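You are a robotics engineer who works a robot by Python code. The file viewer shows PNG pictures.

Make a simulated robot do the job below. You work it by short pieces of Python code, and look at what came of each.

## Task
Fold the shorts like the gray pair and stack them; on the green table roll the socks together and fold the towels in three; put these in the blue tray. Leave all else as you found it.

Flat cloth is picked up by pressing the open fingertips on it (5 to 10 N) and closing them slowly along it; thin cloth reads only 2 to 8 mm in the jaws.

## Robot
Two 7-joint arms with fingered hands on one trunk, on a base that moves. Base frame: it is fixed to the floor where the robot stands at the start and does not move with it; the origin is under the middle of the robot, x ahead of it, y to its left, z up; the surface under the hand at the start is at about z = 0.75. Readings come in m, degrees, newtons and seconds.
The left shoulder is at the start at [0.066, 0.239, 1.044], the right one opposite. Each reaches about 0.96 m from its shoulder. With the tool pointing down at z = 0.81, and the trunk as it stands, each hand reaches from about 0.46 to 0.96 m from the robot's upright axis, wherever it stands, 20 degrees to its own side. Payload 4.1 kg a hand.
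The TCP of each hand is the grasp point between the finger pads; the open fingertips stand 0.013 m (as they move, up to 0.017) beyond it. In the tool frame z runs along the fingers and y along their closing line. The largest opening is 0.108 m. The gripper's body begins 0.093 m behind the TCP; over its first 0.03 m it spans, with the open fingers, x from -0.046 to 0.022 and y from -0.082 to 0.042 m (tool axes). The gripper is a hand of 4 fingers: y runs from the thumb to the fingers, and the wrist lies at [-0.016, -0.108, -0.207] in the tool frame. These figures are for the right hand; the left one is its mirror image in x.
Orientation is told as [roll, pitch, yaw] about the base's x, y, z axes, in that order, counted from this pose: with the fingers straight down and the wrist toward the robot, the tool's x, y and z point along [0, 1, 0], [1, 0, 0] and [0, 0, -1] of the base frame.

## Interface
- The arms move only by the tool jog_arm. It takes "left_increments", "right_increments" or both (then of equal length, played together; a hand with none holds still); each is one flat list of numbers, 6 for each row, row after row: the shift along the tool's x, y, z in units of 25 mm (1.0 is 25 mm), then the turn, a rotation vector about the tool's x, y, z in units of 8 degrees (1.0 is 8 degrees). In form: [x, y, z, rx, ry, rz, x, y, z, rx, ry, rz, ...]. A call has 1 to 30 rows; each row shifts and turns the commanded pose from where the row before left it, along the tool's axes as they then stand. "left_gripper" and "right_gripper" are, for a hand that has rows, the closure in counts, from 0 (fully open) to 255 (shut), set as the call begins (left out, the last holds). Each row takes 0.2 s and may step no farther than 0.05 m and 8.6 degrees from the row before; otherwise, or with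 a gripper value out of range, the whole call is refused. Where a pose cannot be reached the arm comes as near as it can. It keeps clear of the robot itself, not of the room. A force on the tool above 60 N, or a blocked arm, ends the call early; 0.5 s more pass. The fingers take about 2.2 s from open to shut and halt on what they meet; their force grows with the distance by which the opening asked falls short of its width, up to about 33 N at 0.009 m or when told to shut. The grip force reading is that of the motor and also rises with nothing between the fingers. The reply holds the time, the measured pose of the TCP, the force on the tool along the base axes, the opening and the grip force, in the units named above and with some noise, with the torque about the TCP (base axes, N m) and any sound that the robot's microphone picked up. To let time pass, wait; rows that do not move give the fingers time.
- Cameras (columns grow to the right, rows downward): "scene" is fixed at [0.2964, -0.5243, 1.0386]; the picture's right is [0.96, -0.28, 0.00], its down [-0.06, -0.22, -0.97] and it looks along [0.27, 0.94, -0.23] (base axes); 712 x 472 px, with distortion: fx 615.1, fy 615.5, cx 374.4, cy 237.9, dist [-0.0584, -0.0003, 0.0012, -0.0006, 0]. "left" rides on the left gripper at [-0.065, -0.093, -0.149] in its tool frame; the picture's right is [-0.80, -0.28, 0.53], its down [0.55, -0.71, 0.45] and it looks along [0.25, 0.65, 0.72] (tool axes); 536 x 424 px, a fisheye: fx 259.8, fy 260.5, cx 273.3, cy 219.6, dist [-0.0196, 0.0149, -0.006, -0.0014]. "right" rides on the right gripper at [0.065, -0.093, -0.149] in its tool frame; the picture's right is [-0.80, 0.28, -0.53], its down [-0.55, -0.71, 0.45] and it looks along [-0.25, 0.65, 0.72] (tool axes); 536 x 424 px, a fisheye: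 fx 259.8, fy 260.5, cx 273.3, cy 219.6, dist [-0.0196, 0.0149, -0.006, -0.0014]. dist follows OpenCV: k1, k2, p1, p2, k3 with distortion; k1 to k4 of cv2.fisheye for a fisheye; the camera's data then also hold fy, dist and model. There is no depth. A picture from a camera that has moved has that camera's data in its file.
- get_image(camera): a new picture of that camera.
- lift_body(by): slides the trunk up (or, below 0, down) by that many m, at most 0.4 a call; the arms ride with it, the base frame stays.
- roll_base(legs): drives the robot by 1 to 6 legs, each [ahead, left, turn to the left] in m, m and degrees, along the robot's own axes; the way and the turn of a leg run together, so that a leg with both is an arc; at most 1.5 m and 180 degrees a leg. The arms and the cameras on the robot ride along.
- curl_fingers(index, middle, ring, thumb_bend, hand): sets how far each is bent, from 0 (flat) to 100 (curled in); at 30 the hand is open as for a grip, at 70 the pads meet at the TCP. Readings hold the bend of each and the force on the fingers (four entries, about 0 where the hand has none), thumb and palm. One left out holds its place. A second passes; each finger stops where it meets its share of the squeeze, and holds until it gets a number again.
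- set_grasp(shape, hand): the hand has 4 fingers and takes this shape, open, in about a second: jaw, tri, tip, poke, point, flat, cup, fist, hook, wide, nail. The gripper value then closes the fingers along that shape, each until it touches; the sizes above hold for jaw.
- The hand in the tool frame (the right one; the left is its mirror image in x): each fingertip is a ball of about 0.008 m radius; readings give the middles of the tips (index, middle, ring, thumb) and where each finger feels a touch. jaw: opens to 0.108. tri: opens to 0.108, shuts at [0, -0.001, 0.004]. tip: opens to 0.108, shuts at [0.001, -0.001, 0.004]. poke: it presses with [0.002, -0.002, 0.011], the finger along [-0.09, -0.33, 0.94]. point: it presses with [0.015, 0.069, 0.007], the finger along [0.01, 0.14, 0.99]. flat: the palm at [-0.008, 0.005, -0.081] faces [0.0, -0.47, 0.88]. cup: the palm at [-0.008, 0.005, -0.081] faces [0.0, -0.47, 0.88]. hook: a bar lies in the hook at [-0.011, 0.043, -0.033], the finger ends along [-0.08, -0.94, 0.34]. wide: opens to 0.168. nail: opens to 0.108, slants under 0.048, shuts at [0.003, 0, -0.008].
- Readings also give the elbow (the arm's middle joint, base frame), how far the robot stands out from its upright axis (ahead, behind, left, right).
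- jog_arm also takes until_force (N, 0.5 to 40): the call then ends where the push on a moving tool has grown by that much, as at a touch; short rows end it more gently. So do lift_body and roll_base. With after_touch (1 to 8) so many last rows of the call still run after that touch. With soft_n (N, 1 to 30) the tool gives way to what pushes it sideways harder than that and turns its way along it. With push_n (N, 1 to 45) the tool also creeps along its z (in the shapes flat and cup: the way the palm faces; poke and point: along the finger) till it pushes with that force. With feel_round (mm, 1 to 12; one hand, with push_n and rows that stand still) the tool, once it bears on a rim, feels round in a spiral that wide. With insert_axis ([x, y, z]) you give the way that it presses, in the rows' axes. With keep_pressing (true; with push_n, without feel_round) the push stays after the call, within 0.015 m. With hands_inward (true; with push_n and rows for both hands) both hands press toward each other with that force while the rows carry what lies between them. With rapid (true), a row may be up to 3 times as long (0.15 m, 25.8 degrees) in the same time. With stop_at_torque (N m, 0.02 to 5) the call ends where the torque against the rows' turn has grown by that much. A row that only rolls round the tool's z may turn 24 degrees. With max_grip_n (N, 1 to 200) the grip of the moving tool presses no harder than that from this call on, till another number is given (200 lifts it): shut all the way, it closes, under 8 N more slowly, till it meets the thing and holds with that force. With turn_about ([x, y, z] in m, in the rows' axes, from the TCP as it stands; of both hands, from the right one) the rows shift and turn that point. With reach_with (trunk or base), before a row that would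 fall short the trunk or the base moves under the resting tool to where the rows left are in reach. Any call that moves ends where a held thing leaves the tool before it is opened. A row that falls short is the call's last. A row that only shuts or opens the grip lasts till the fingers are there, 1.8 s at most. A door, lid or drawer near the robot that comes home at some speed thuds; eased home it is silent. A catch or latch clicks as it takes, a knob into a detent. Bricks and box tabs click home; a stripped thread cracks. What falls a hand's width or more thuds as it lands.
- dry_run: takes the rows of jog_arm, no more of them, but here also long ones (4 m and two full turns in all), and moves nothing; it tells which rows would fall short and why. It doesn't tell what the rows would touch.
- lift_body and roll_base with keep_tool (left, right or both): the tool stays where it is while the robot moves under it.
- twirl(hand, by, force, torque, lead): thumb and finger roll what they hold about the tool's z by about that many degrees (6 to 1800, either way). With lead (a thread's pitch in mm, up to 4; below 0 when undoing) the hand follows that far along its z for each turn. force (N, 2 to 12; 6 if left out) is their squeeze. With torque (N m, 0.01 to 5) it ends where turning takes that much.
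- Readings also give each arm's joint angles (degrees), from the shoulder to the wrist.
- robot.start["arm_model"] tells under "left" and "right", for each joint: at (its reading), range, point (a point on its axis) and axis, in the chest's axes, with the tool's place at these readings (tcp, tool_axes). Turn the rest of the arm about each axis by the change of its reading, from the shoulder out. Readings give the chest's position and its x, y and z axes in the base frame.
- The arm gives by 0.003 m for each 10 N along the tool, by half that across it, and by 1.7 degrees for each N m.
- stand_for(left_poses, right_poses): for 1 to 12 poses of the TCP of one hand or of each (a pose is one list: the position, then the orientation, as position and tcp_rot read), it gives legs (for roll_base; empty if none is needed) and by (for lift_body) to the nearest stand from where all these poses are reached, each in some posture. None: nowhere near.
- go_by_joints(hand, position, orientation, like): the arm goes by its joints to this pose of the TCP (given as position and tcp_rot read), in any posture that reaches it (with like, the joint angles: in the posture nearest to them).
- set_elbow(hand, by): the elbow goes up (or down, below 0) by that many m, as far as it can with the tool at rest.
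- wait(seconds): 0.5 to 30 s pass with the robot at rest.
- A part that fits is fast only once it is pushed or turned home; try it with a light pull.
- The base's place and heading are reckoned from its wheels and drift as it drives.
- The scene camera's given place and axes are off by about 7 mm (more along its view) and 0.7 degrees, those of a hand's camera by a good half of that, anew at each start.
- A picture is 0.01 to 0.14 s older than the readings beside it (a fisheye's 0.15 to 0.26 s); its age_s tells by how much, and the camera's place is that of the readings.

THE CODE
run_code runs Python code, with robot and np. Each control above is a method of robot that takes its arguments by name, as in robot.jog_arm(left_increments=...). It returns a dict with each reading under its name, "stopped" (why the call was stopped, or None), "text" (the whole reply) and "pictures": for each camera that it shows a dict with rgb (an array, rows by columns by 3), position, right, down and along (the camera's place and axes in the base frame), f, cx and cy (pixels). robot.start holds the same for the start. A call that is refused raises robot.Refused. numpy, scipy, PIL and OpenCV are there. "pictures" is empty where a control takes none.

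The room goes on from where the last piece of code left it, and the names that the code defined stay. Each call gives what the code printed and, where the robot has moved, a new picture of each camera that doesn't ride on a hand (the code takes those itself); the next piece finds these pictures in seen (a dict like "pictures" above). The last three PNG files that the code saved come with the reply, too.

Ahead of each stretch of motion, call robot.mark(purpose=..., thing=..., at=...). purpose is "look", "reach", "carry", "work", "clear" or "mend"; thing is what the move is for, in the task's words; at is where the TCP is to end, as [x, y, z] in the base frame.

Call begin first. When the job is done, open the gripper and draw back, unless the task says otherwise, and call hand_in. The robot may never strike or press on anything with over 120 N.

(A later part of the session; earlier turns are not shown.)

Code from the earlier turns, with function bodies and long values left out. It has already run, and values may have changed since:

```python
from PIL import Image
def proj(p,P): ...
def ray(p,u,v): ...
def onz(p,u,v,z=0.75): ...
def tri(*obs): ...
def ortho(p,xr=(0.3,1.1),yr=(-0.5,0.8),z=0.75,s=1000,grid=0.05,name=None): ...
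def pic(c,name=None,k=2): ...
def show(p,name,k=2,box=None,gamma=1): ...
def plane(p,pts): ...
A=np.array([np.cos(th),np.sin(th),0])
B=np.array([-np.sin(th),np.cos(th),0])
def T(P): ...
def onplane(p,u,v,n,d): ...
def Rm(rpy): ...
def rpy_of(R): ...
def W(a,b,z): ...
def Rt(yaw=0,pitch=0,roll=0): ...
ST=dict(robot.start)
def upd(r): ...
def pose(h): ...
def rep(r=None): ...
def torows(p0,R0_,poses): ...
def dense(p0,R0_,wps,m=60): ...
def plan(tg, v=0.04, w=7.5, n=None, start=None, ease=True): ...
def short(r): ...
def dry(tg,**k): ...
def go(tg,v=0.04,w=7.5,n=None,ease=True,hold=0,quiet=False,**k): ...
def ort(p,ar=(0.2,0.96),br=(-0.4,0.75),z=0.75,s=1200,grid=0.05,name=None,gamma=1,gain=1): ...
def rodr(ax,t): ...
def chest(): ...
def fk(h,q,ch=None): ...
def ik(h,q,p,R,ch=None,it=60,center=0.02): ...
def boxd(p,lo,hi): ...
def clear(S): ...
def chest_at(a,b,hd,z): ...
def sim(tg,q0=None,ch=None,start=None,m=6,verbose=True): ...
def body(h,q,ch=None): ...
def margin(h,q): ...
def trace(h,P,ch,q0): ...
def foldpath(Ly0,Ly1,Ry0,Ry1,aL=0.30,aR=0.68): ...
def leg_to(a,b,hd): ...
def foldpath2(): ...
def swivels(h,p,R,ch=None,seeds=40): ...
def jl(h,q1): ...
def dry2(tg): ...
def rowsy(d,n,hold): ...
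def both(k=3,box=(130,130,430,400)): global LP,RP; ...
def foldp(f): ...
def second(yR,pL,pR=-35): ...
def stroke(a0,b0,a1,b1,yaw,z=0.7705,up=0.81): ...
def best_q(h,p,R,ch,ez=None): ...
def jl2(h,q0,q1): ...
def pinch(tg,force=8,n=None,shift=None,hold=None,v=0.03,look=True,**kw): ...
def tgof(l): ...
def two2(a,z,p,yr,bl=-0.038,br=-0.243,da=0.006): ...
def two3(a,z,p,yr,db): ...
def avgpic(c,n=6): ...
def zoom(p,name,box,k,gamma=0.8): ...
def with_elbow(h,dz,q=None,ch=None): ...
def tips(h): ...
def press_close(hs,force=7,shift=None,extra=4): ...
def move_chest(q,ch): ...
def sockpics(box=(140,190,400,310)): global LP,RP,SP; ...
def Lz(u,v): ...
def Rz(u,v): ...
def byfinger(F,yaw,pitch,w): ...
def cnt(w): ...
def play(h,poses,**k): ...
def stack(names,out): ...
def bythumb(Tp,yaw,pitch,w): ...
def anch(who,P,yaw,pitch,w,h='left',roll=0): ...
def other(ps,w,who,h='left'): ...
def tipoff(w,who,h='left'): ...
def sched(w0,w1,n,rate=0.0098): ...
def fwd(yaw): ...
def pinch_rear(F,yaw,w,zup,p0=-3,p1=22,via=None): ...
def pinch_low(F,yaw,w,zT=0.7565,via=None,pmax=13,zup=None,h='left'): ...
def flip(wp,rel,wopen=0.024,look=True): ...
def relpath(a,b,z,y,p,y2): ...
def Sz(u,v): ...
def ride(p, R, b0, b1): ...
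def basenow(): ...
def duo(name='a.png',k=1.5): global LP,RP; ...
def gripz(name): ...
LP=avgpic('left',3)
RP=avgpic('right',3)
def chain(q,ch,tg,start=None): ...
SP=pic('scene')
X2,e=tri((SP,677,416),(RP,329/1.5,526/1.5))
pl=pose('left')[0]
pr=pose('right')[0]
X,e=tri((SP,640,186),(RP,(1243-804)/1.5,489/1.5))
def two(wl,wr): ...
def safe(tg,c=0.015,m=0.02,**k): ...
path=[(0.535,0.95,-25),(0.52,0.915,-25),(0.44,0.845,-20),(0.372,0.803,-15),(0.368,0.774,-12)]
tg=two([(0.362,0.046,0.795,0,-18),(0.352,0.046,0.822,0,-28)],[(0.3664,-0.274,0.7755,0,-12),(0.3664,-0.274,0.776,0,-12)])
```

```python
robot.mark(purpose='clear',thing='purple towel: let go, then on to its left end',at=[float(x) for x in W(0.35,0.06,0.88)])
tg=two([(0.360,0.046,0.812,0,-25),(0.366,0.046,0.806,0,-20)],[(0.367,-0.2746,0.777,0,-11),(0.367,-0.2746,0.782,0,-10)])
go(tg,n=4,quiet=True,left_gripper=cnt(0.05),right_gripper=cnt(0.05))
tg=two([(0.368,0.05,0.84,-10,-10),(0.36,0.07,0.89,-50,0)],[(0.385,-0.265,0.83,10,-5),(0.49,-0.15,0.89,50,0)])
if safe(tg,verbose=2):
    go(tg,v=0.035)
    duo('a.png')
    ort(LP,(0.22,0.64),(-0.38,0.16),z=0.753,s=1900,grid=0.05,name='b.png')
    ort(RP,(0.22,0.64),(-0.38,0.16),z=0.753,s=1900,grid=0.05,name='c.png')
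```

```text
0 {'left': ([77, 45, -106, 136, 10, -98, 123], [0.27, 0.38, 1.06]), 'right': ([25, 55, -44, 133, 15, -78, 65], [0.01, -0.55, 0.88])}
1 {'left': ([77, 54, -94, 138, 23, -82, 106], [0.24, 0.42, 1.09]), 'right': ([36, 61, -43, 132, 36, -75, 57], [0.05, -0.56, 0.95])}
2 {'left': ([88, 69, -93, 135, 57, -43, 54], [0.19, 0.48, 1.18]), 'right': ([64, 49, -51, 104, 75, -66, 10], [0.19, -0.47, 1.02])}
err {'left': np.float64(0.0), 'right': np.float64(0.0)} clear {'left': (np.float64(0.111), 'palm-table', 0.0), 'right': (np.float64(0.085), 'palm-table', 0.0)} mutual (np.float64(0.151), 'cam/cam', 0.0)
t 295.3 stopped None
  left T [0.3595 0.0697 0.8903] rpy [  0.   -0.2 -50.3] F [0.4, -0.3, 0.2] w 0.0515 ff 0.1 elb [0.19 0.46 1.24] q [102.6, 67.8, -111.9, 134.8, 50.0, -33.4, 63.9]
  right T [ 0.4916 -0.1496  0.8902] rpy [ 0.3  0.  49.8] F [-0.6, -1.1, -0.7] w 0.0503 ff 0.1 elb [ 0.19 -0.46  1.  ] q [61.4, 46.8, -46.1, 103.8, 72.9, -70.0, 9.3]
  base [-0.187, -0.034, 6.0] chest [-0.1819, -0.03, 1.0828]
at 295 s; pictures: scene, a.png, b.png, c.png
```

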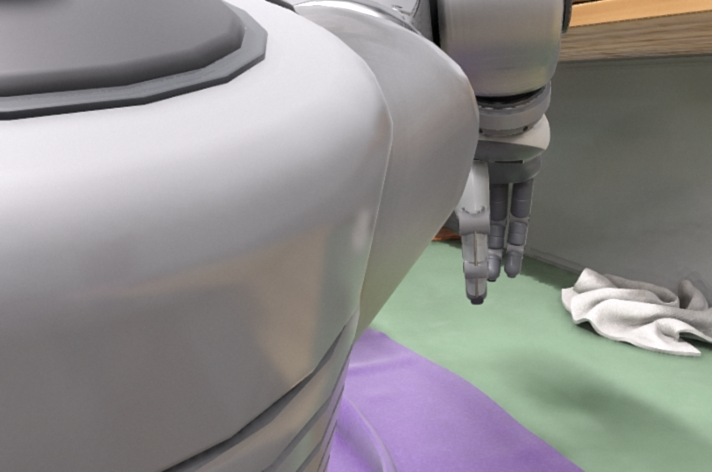

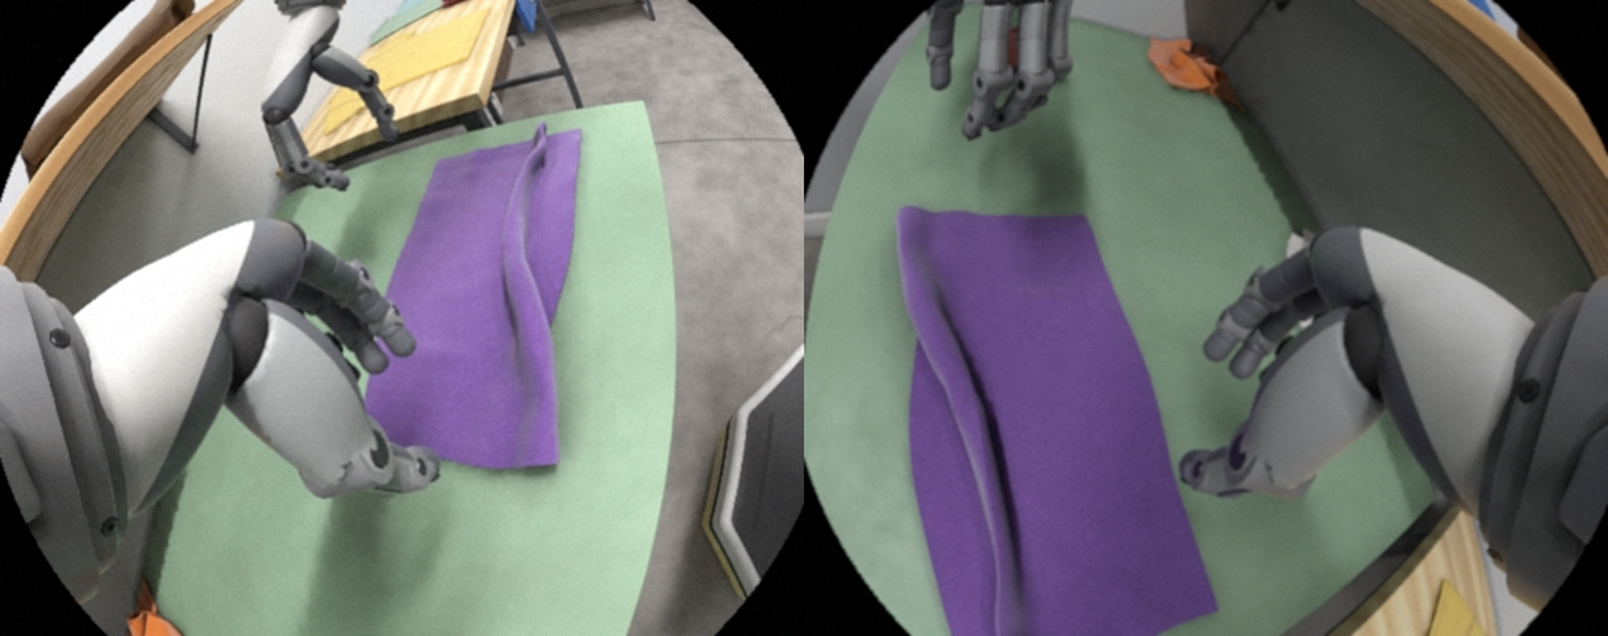

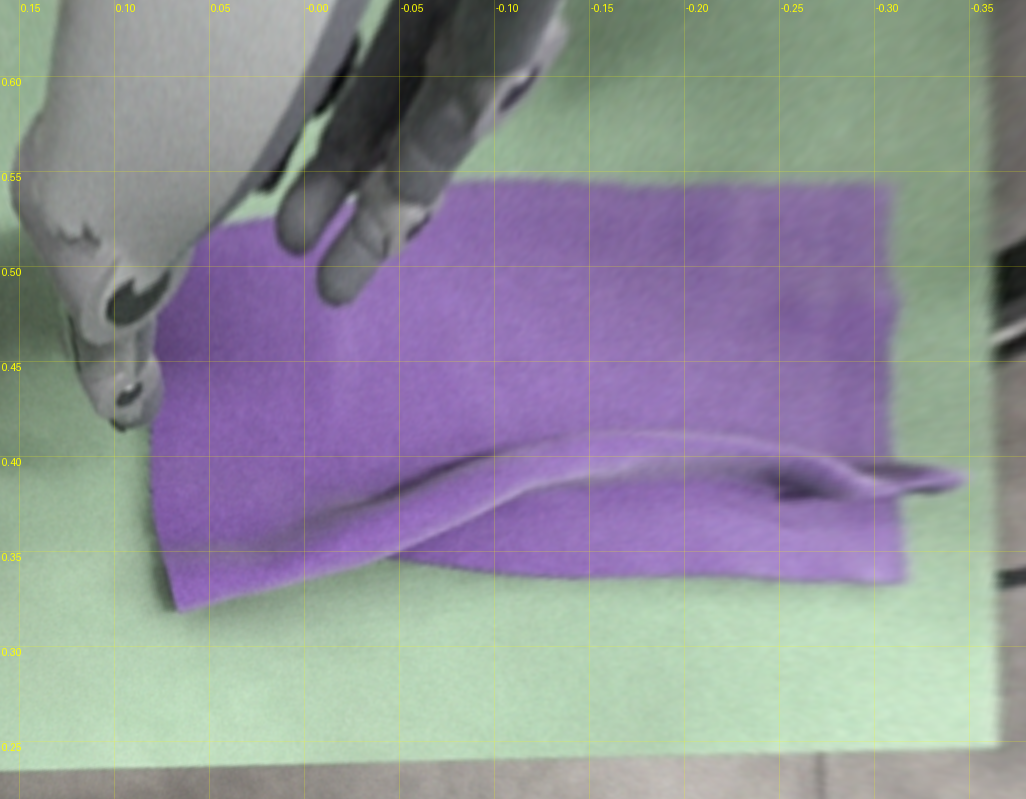

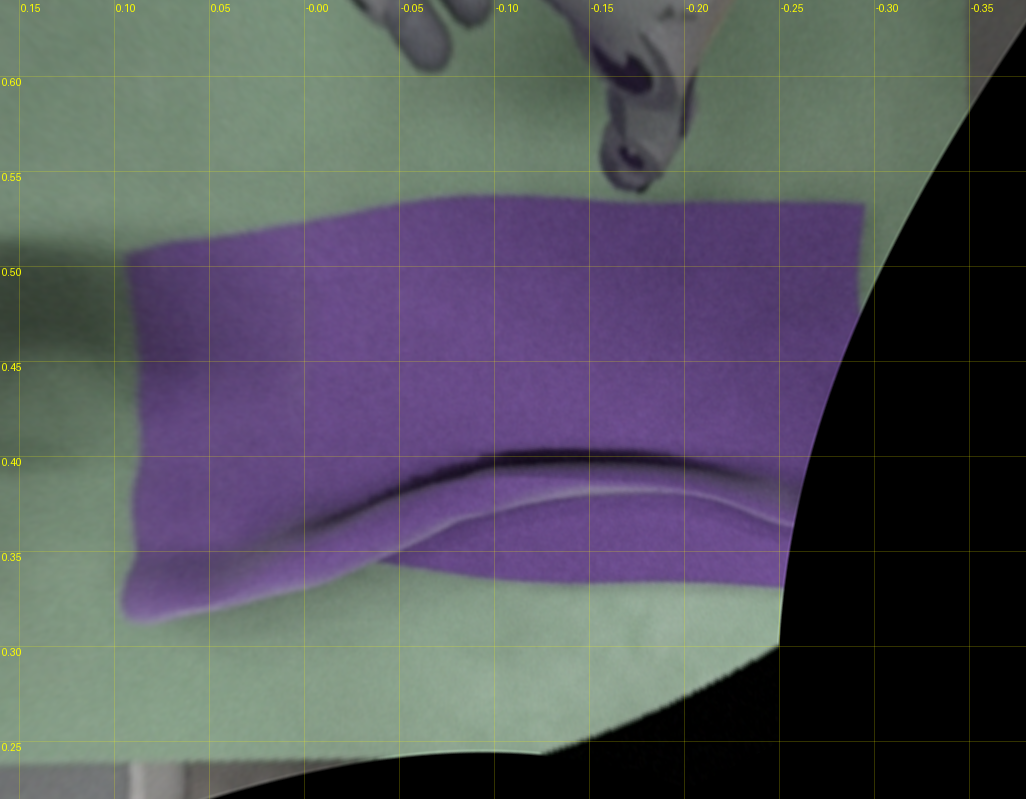

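```python
robot.mark(purpose='work',thing='purple towel: smooth out the ridge',at=[float(x) for x in W(0.31,-0.075,0.765)])
tg=two([(0.350,-0.06,0.81,-50,0),(0.351,-0.08,0.785,-50,0),(0.351,-0.08,0.768,-50,0)],[(0.36,-0.245,0.81,50,0),(0.348,-0.258,0.785,50,0),(0.348,-0.258,0.768,50,0)])
tg2=two([(0.308,-0.074,0.768,-50,0)],[(0.310,-0.258,0.768,50,0)])
if safe({h:tg[h]+tg2[h] for h in tg},verbose=2):
    go(tg,v=0.035,quiet=True,left_gripper=cnt(0.008),right_gripper=cnt(0.008))
    upd(robot.jog_arm(left_increments=[0.]*18,right_increments=[0.]*18,push_n=4));rep()
    def lvl(h,da,db): p,R=pose(h);return (p+A*da+B*db,R)
    go({'left':[lvl('left',-0.043,0.006)],'right':[lvl('right',-0.038,0)]},v=0.01,push_n=4)
    duo('a.png')
```

```text
0 {'left': ([101, 68, -110, 135, 51, -34, 63], [0.19, 0.46, 1.23]), 'right': ([62, 47, -46, 104, 73, -70, 9], [0.19, -0.47, 1.01])}
1 {'left': ([86, 45, -99, 125, 39, -48, 74], [0.28, 0.36, 1.12]), 'right': ([40, 66, -44, 127, 69, -59, 11], [0.05, -0.57, 0.98])}
2 {'left': ([80, 41, -95, 122, 37, -51, 72], [0.28, 0.34, 1.08]), 'right': ([37, 67, -45, 127, 67, -56, 9], [0.03, -0.58, 0.98])}
3 {'left': ([76, 40, -93, 120, 36, -53, 69], [0.28, 0.35, 1.05]), 'right': ([35, 67, -46, 126, 65, -55, 9], [0.03, -0.58, 0.97])}
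4 {'left': ([71, 40, -91, 127, 32, -60, 71], [0.27, 0.36, 1.02]), 'right': ([31, 70, -45, 133, 62, -54, 13], [0.01, -0.59, 0.98])}
err {'left': np.float64(0.0), 'right': np.float64(0.0)} clear {'left': (np.float64(0.067), 'palm-table', 3.0), 'right': (np.float64(0.067), 'palm-table', 3.0)} mutual (np.float64(0.072), 'fing/fing', 3.0)
t 298.4 stopped None
  left T [ 0.3507 -0.0812  0.7689] rpy [  0.    0.1 -49.7] F [-0.3, -0.5, 3.2] w 0.007 ff 0.1 elb [0.29 0.33 1.11] q [86.8, 39.6, -106.0, 119.9, 31.7, -45.1, 81.8]
  right T [ 0.3482 -0.2598  0.7686] rpy [-0.1  0.1 50.3] F [0.0, -0.6, 3.7] w 0.0039 ff 0.8 elb [ 0.03 -0.57  0.97] q [33.6, 65.5, -43.5, 126.3, 65.1, -56.4, 7.5]
  base [-0.187, -0.034, 6.0] chest [-0.1831, -0.0312, 1.0851]
t 300.1 stopped None
  left T [ 0.308  -0.0759  0.7685] rpy [  0.   -0.1 -49.7] F [2.7, -2.0, 3.6] w 0.0086 ff 0.0 elb [0.29 0.33 1.1 ] q [84.4, 40.3, -105.3, 126.8, 27.2, -51.5, 85.3]
  right T [ 0.311  -0.2606  0.7686] rpy [-0.2  0.  50.3] F [2.5, 0.2, 3.8] w 0.0043 ff 0.9 elb [ 0.   -0.59  0.97] q [29.1, 68.7, -42.3, 132.6, 62.0, -55.3, 10.7]
  base [-0.187, -0.034, 6.0] chest [-0.1829, -0.0314, 1.0851]
at 300 s; pictures: scene, a.png
```

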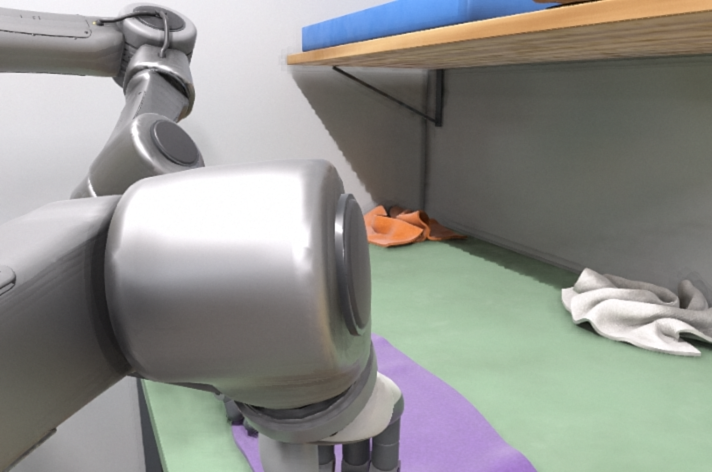

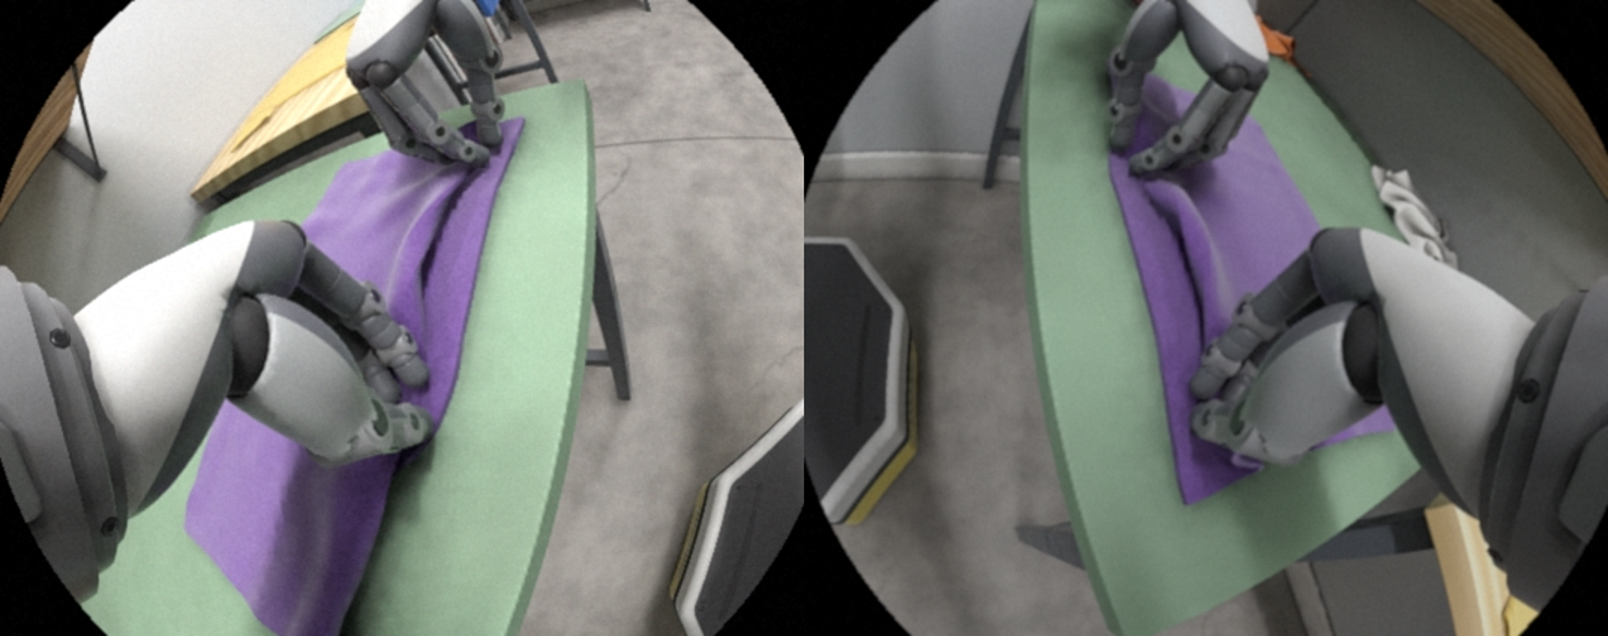

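```python
robot.mark(purpose='mend',thing='purple towel: smooth it by its far edge',at=[float(x) for x in W(0.46,0.04,0.766)])
tg=two([(0.312,-0.072,0.80,-50,0),(0.38,-0.01,0.86,-35,0)],[(0.314,-0.26,0.80,50,0),(0.39,-0.255,0.86,35,0)])
if safe(tg):
    go(tg,v=0.035)
    duo('a.png')
    ort(LP,(0.22,0.64),(-0.38,0.16),z=0.753,s=1900,grid=0.05,name='b.png')
    ort(RP,(0.22,0.64),(-0.38,0.16),z=0.753,s=1900,grid=0.05,name='c.png')
```

```text
err {'left': np.float64(0.0), 'right': np.float64(0.0)} clear {'left': (np.float64(0.07), 'palm-table', 0.0), 'right': (np.float64(0.07), 'palm-table', 0.0)} mutual (np.float64(0.078), 'fing/fing', 0.0)
t 301.3 stopped stopped in row 4 (right hand): the held thing left the tool; the commanded pose is now the measured one
  left T [ 0.3148 -0.0677  0.7987] rpy [  0.    0.2 -49.2] F [0.0, 0.0, 0.0] w 0.009 ff 0.0 elb [0.28 0.35 1.13] q [87.8, 43.2, -104.1, 129.0, 31.9, -51.0, 83.9]
  right T [ 0.3183 -0.2612  0.7974] rpy [ 0.   0.1 49.3] F [0.8, -0.2, -0.3] w 0.0097 ff 0.0 elb [ 0.01 -0.59  0.99] q [32.1, 69.9, -40.7, 133.4, 65.3, -57.5, 12.7]
  base [-0.1869, -0.034, 6.0] chest [-0.1825, -0.0326, 1.0848]
at 301 s; pictures: scene, a.png, b.png, c.png
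```

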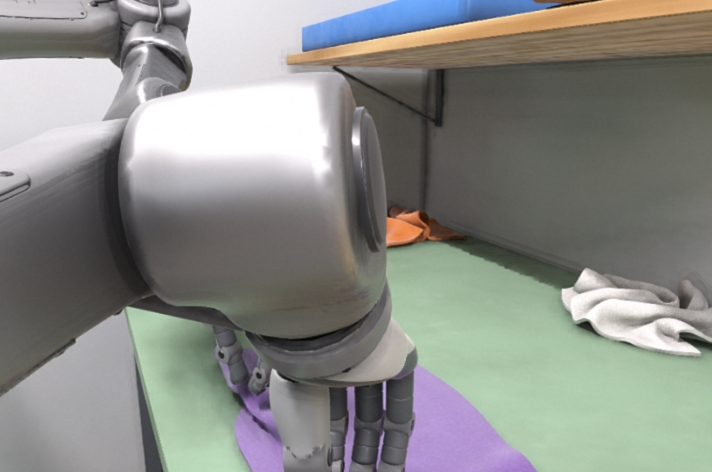

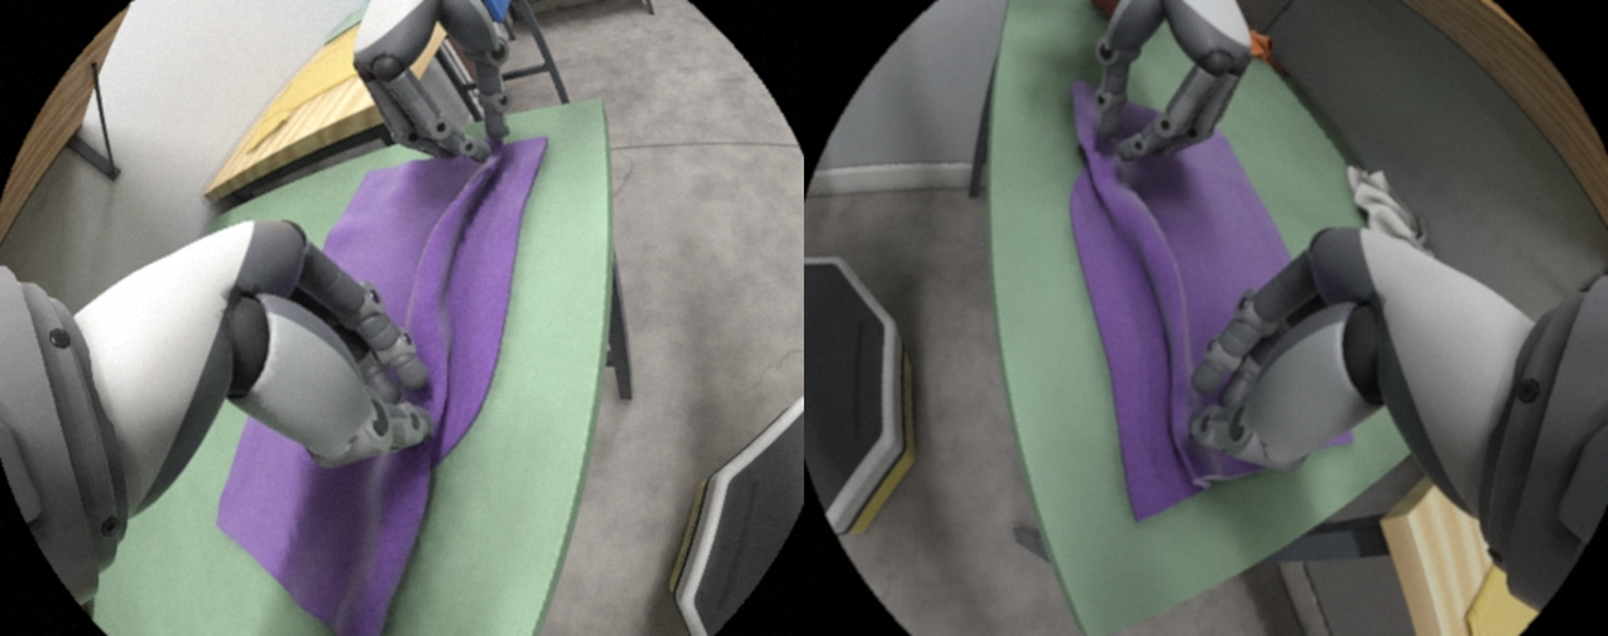

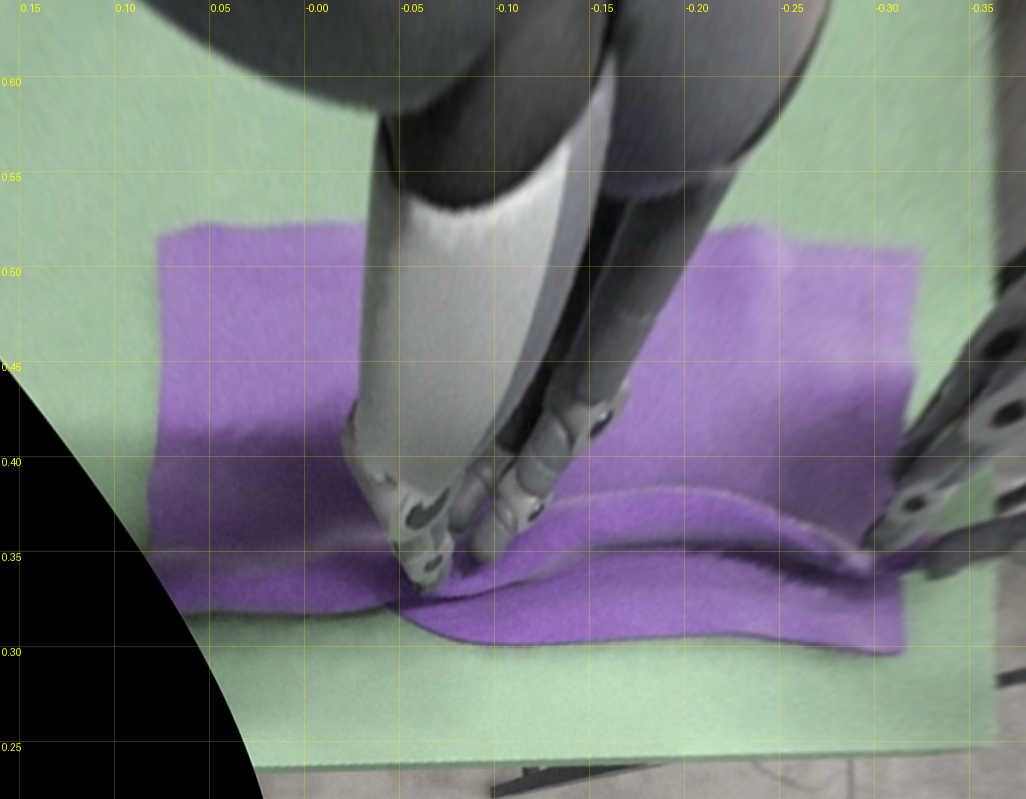

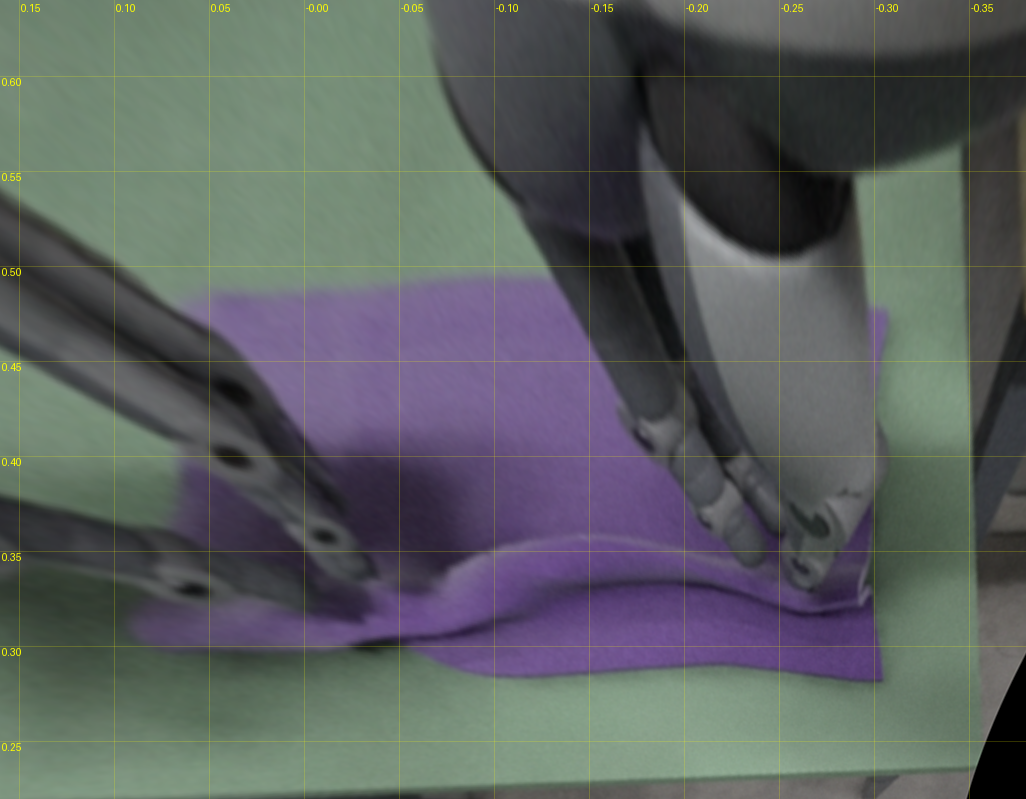

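```python
def spread(spec,w0=0.064,w1=0.1076,force=8,pitch=-2.5,zT=0.7645,via=None,zup=0.79):
    # spec {h:(a,b,yaw)} thumb place; thumb stays, fingers push away
    tg={h:(via[h] if via else [])+[anch('T',(a,b,zup),y,pitch,w0,h),anch('T',(a,b,zT),y,pitch,w0,h)] for h,(a,b,y) in spec.items()}
    if not safe(tg): return False
    go(tg,v=0.03,quiet=True,**{h+'_gripper':cnt(w0) for h in spec})
    upd(robot.jog_arm(**{h+'_increments':[0.]*24 for h in spec},push_n=force))
    print({h:(np.round(tips(h),3).tolist(),ST[h+'_wrist_force']) for h in spec})
    n=int(np.ceil((w1-w0)/0.0098))
    upd(robot.jog_arm(**{h+'_increments':rowsy((w1-w0)/2,n,1) for h in spec},**{h+'_gripper':cnt(w1) for h in spec},push_n=force))
    print({h:(np.round(tips(h),3).tolist(),ST[h+'_wrist_force']) for h in spec},ST['stopped'])
    return True
robot.mark(purpose='mend',thing='purple towel: stretch the pleat flat',at=[float(x) for x in W(0.37,-0.09,0.766)])
spread({'left':(0.309,-0.080,-8),'right':(0.309,-0.288,8)},w0=0.062)
duo('a.png')
```

```text
err {'left': np.float64(0.0), 'right': np.float64(0.0)} clear {'left': (np.float64(0.069), 'palm-table', 2.0), 'right': (np.float64(0.069), 'palm-table', 2.0)} mutual (np.float64(0.049), 'cam/cam', 1.0)
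{'left': ([[0.385, -0.101, 0.765], [0.387, -0.084, 0.765], [0.39, -0.065, 0.769], [0.31, -0.078, 0.762]], [-0.7, -0.8, 8.9]), 'right': ([[0.385, -0.263, 0.763], [0.387, -0.281, 0.763], [0.39, -0.3, 0.766], [0.309, -0.286, 0.76]], [1.2, -0.7, 7.5])}
{'left': ([[0.428, -0.107, 0.763], [0.431, -0.091, 0.763], [0.435, -0.072, 0.767], [0.307, -0.074, 0.763]], [-2.9, -0.7, 8.3]), 'right': ([[0.428, -0.258, 0.763], [0.434, -0.275, 0.762], [0.435, -0.292, 0.766], [0.309, -0.289, 0.76]], [-2.1, -2.3, 6.1])} None
at 308 s; pictures: scene, a.png
```

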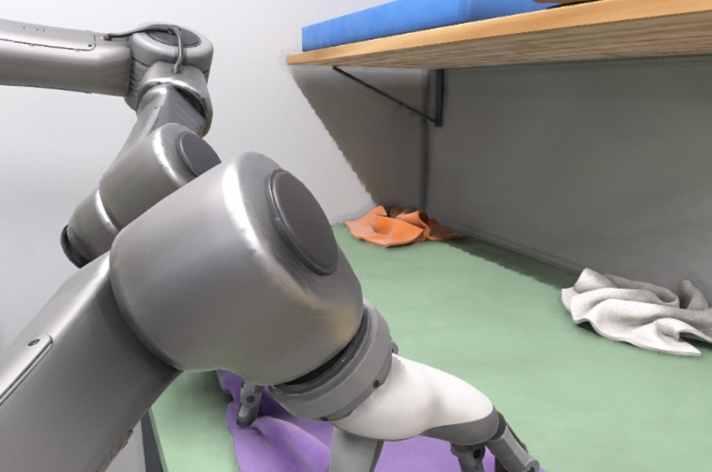

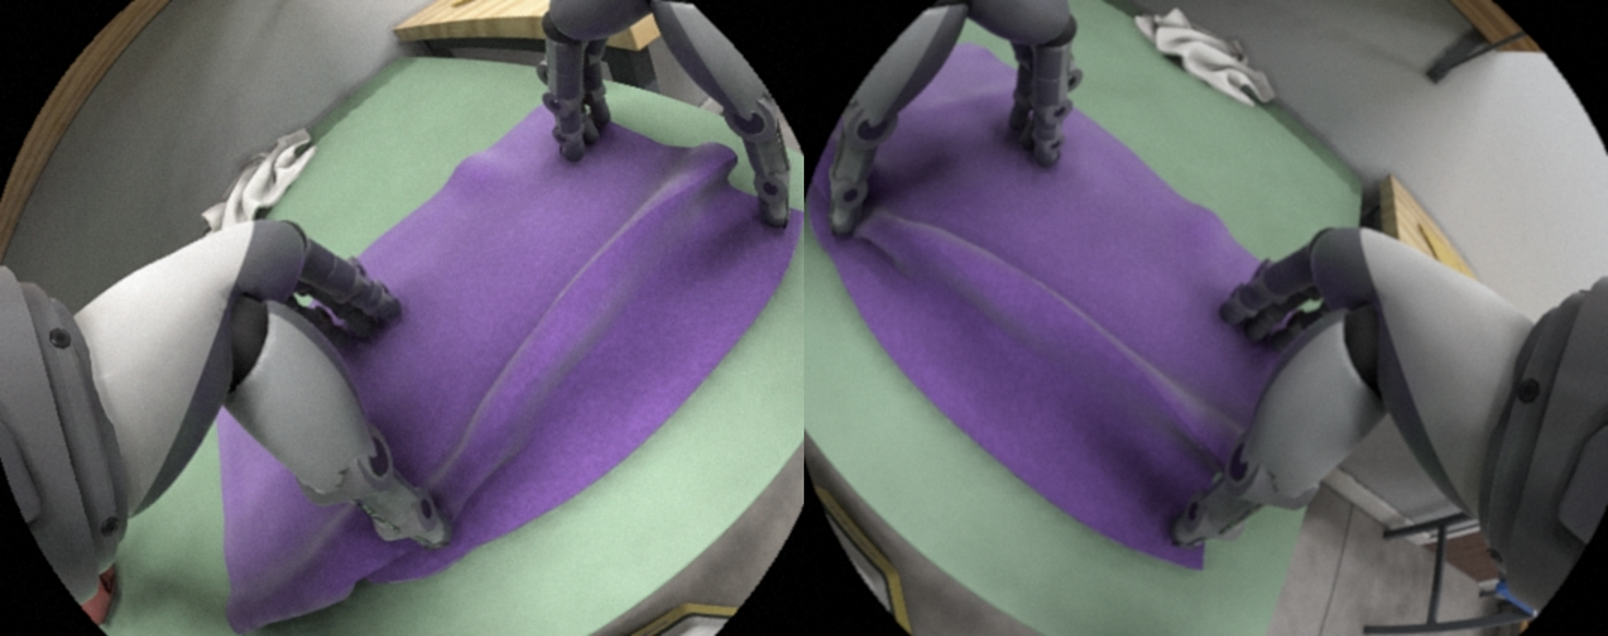

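```python
LP=avgpic('left',3);RP=avgpic('right',3)
ort(LP,(0.22,0.64),(-0.38,0.16),z=0.753,s=1900,grid=0.05,name='b.png',gamma=0.75)
ort(RP,(0.22,0.64),(-0.38,0.16),z=0.753,s=1900,grid=0.05,name='c.png',gamma=0.75)
```

```text
at 310 s; pictures: b.png, c.png
```

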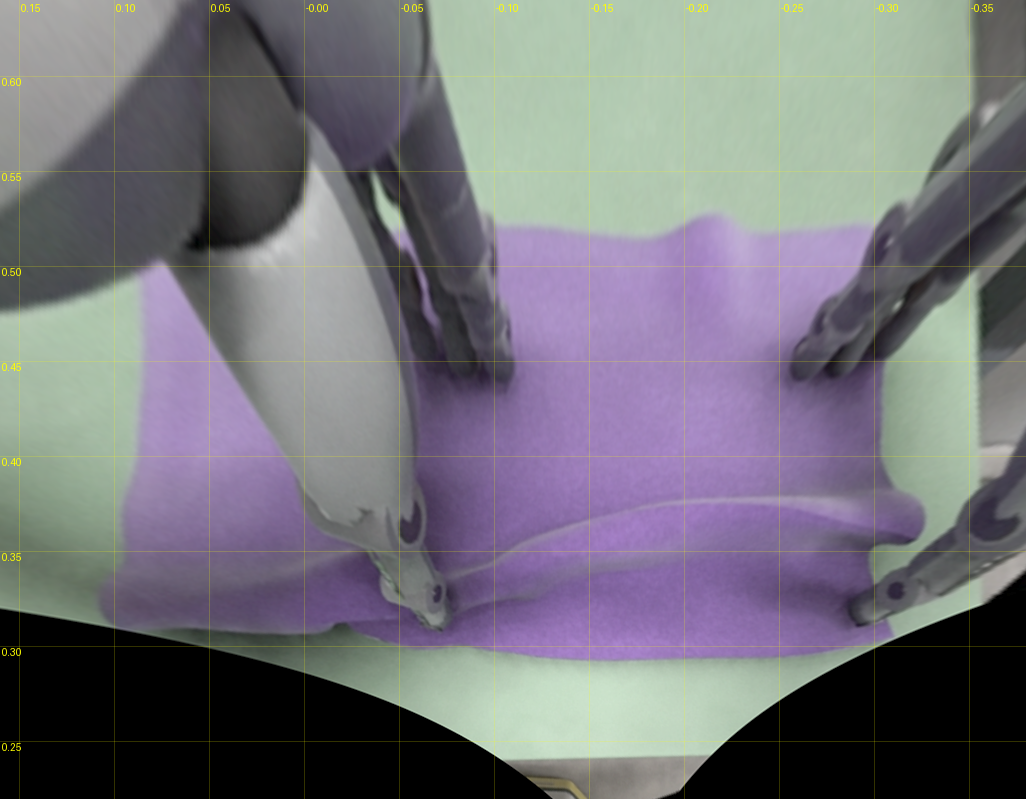

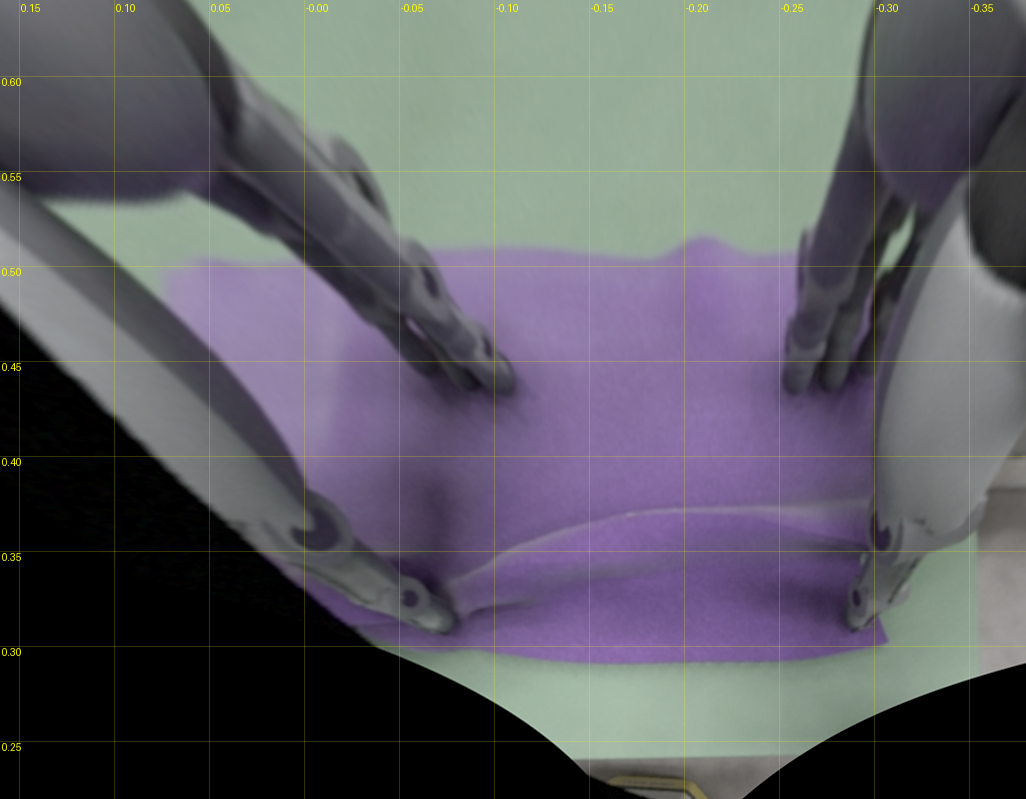

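```python
tl=[(W(0.372,-0.085,0.80),Rt(-10,-2)),(W(0.39,0.03,0.87),Rt(-45,0))]
tr=[anch('T',(0.309,-0.289,0.7635),5,-7,0.09,'right'),anch('T',(0.309,-0.289,0.7635),2,-7,0.062,'right')]
tg={'left':tl,'right':tr}
if safe(tg):
    go(tg,n=7,quiet=True,left_gripper=cnt(0.05),right_gripper=cnt(0.062))
    go({'right':[anch('T',(0.309,-0.289,0.762),2,-0.3,0.062,'right')]},n=2,quiet=True)
    upd(robot.jog_arm(right_increments=[0.]*24,push_n=11))
    print(np.round(tips('right'),4).tolist(),ST['right_wrist_force'],ST['right_moment'])
    upd(robot.jog_arm(right_increments=rowsy(0.0228,5,1),right_gripper=0,push_n=11))
    print(np.round(tips('right'),4).tolist(),ST['right_wrist_force'],ST['right_moment'])
    duo('a.png')
    ort(LP,(0.22,0.64),(-0.38,0.16),z=0.753,s=1900,grid=0.05,name='b.png',gamma=0.75)
```

```text
err {'left': np.float64(0.0), 'right': np.float64(0.0)} clear {'left': (np.float64(0.067), 'palm-table', 0.0), 'right': (np.float64(0.066), 'palm-table', 0.0)} mutual (np.float64(0.039), 'cam/cam', 0.0)
[[0.3863, -0.2737, 0.7606], [0.3876, -0.2924, 0.7612], [0.3878, -0.3103, 0.7651], [0.3077, -0.2882, 0.7618]] [0.1, -0.6, 12.1] [-0.14, 0.09, 0.2]
[[0.4342, -0.2723, 0.7605], [0.4384, -0.2903, 0.7602], [0.4343, -0.3089, 0.7635], [0.3056, -0.2931, 0.761]] [0.8, 0.0, 9.1] [0.0, -0.41, 0.01]
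at 318 s; pictures: scene, a.png, b.png
```

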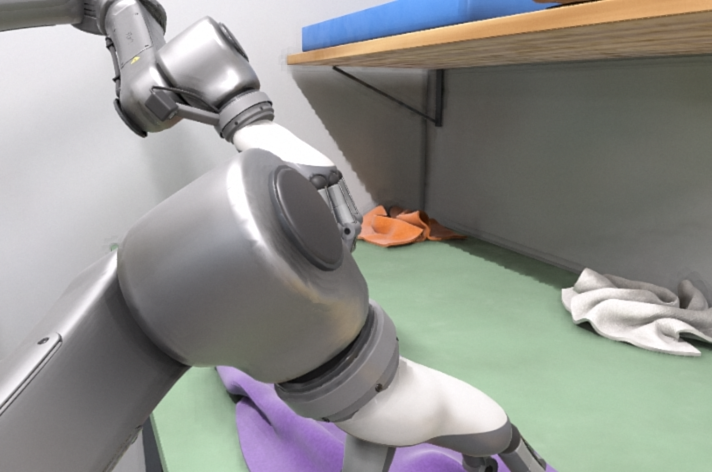

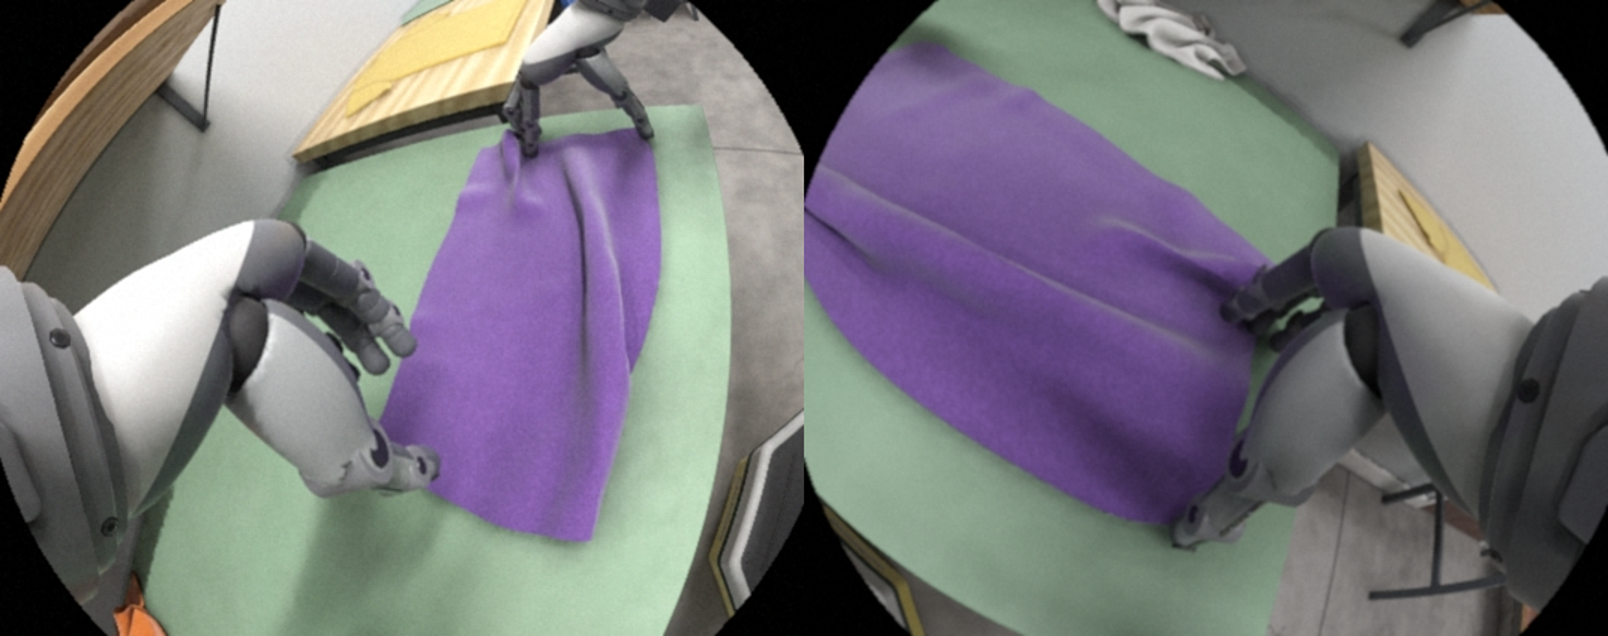

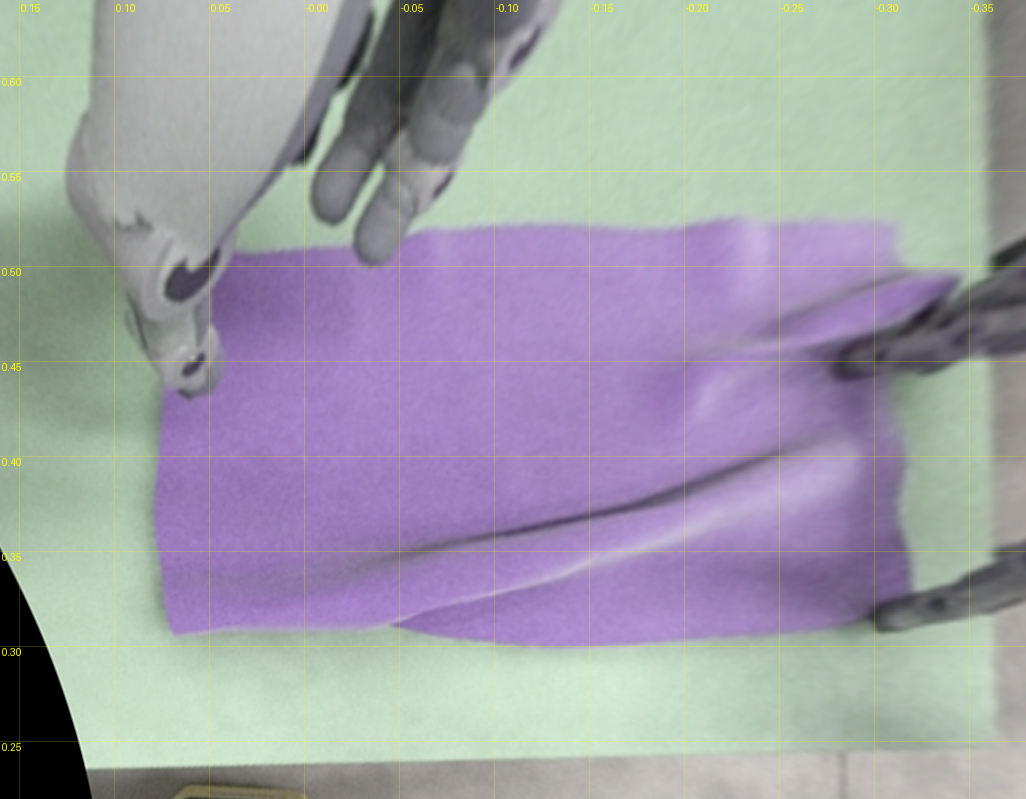

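```python
an,af=0.335,0.502
tg=two([(0.36,-0.10,0.86,-70,0),(an,-0.27,0.82,-90,0),(an,-0.28,0.765,-90,0),(0.30,-0.24,0.95,-90,0),(0.29,-0.20,1.13,-90,0),(0.29,-0.30,1.12,-90,0),(0.29,-0.07,0.88,-90,0),(0.29,-0.17,0.77,-90,0)],
       [(0.43,-0.29,0.84,45,0),(af,-0.28,0.82,90,0),(af,-0.28,0.765,90,0),(0.495,-0.24,0.95,90,0),(0.485,-0.20,1.13,90,0),(0.485,-0.30,1.12,90,0),(0.485,-0.07,0.88,90,0),(0.485,-0.17,0.77,90,0)])
q,err,worst,mut=sim(tg,verbose=2)
```

```text
0 {'left': ([92, 60, -101, 128, 47, -43, 68], [0.23, 0.43, 1.18]), 'right': ([27, 54, -41, 128, 27, -79, 58], [0.02, -0.54, 0.89])}
1 {'left': ([95, 43, -98, 118, 63, -34, 44], [0.28, 0.33, 1.18]), 'right': ([46, 64, -42, 113, 76, -61, 4], [0.08, -0.56, 1.0])}
2 {'left': ([96, 17, -93, 94, 87, -33, 12], [0.29, 0.16, 1.13]), 'right': ([62, 48, -45, 73, 104, -82, -61], [0.18, -0.47, 1.01])}
3 {'left': ([88, 13, -92, 89, 80, -34, 11], [0.29, 0.15, 1.08]), 'right': ([59, 45, -47, 70, 103, -79, -65], [0.18, -0.46, 0.99])}
4 {'left': ([99, 26, -79, 106, 90, -46, 17], [0.29, 0.21, 1.18]), 'right': ([72, 50, -45, 79, 110, -86, -50], [0.2, -0.47, 1.08])}
5 {'left': ([109, 34, -63, 103, 109, -62, 11], [0.27, 0.24, 1.27]), 'right': ([91, 49, -45, 70, 117, -96, -41], [0.22, -0.43, 1.19])}
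6 {'left': ([111, 19, -62, 88, 104, -64, 10], [0.26, 0.14, 1.25]), 'right': ([90, 55, -48, 64, 121, -100, -52], [0.19, -0.46, 1.19])}
7 {'left': ([80, 48, -76, 128, 80, -49, 13], [0.27, 0.38, 1.11]), 'right': ([75, 39, -58, 85, 103, -70, -37], [0.24, -0.4, 1.06])}
8 {'left': ([73, 29, -82, 113, 63, -48, 17], [0.28, 0.28, 1.01]), 'right': ([63, 43, -57, 82, 102, -68, -52], [0.2, -0.44, 1.0])}
err {'left': np.float64(0.0), 'right': np.float64(0.0)} clear {'left': (np.float64(0.064), 'palm-table', 3.0), 'right': (np.float64(0.028), 'wrist-shelf', 3.8)} mutual (np.float64(0.036), 'palm/fore', 6.0)
at 318 s; pictures: none, as the robot has not moved
```

```python
robot.mark(purpose='reach',thing='purple towel: the two corners of its right end',at=[float(x) for x in W(0.335,-0.28,0.765)])
tg=two([(0.38,-0.02,0.865,-55,0),(0.35,-0.12,0.855,-72,0),(an,-0.262,0.835,-90,0)],
       [(0.375,-0.288,0.80,8,0),(0.46,-0.288,0.84,55,0),(af,-0.275,0.835,90,0)])
if safe(tg):
    go(tg,v=0.04,left_gripper=cnt(0.04),right_gripper=cnt(0.04))
    LP=avgpic('left',3);RP=avgpic('right',3)
    I1=ort(LP,(0.26,0.58),(-0.38,-0.12),z=0.753,s=2600,grid=0.02,gamma=0.75);I2=ort(RP,(0.26,0.58),(-0.38,-0.12),z=0.753,s=2600,grid=0.02,gamma=0.75)
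    Image.fromarray(np.hstack([np.array(I1),np.array(I2)])).save('b.png');duo('a.png')
```

```text
err {'left': np.float64(0.0), 'right': np.float64(0.0)} clear {'left': (np.float64(0.134), 'palm-table', 3.0), 'right': (np.float64(0.052), 'wrist-shelf', 3.0)} mutual (np.float64(0.078), 'palm/palm', 2.5)
t 321.8 stopped None
  left T [ 0.3344 -0.2637  0.8347] rpy [  0.    0.3 -90.3] F [1.9, -0.3, 0.1] w 0.0394 ff 0.0 elb [0.28 0.15 1.2 ] q [105.4, 17.8, -101.9, 96.1, 94.5, -23.5, 12.9]
  right T [ 0.5019 -0.2758  0.8275] rpy [ 0.9 -0.3 90.1] F [-2.0, -1.9, 0.7] w 0.0406 ff 0.0 elb [ 0.18 -0.46  1.  ] q [60.2, 46.0, -39.5, 74.6, 101.4, -86.0, -59.0]
  base [-0.187, -0.034, 5.9] chest [-0.1813, -0.032, 1.0855]
at 322 s; pictures: scene, b.png, a.png
```

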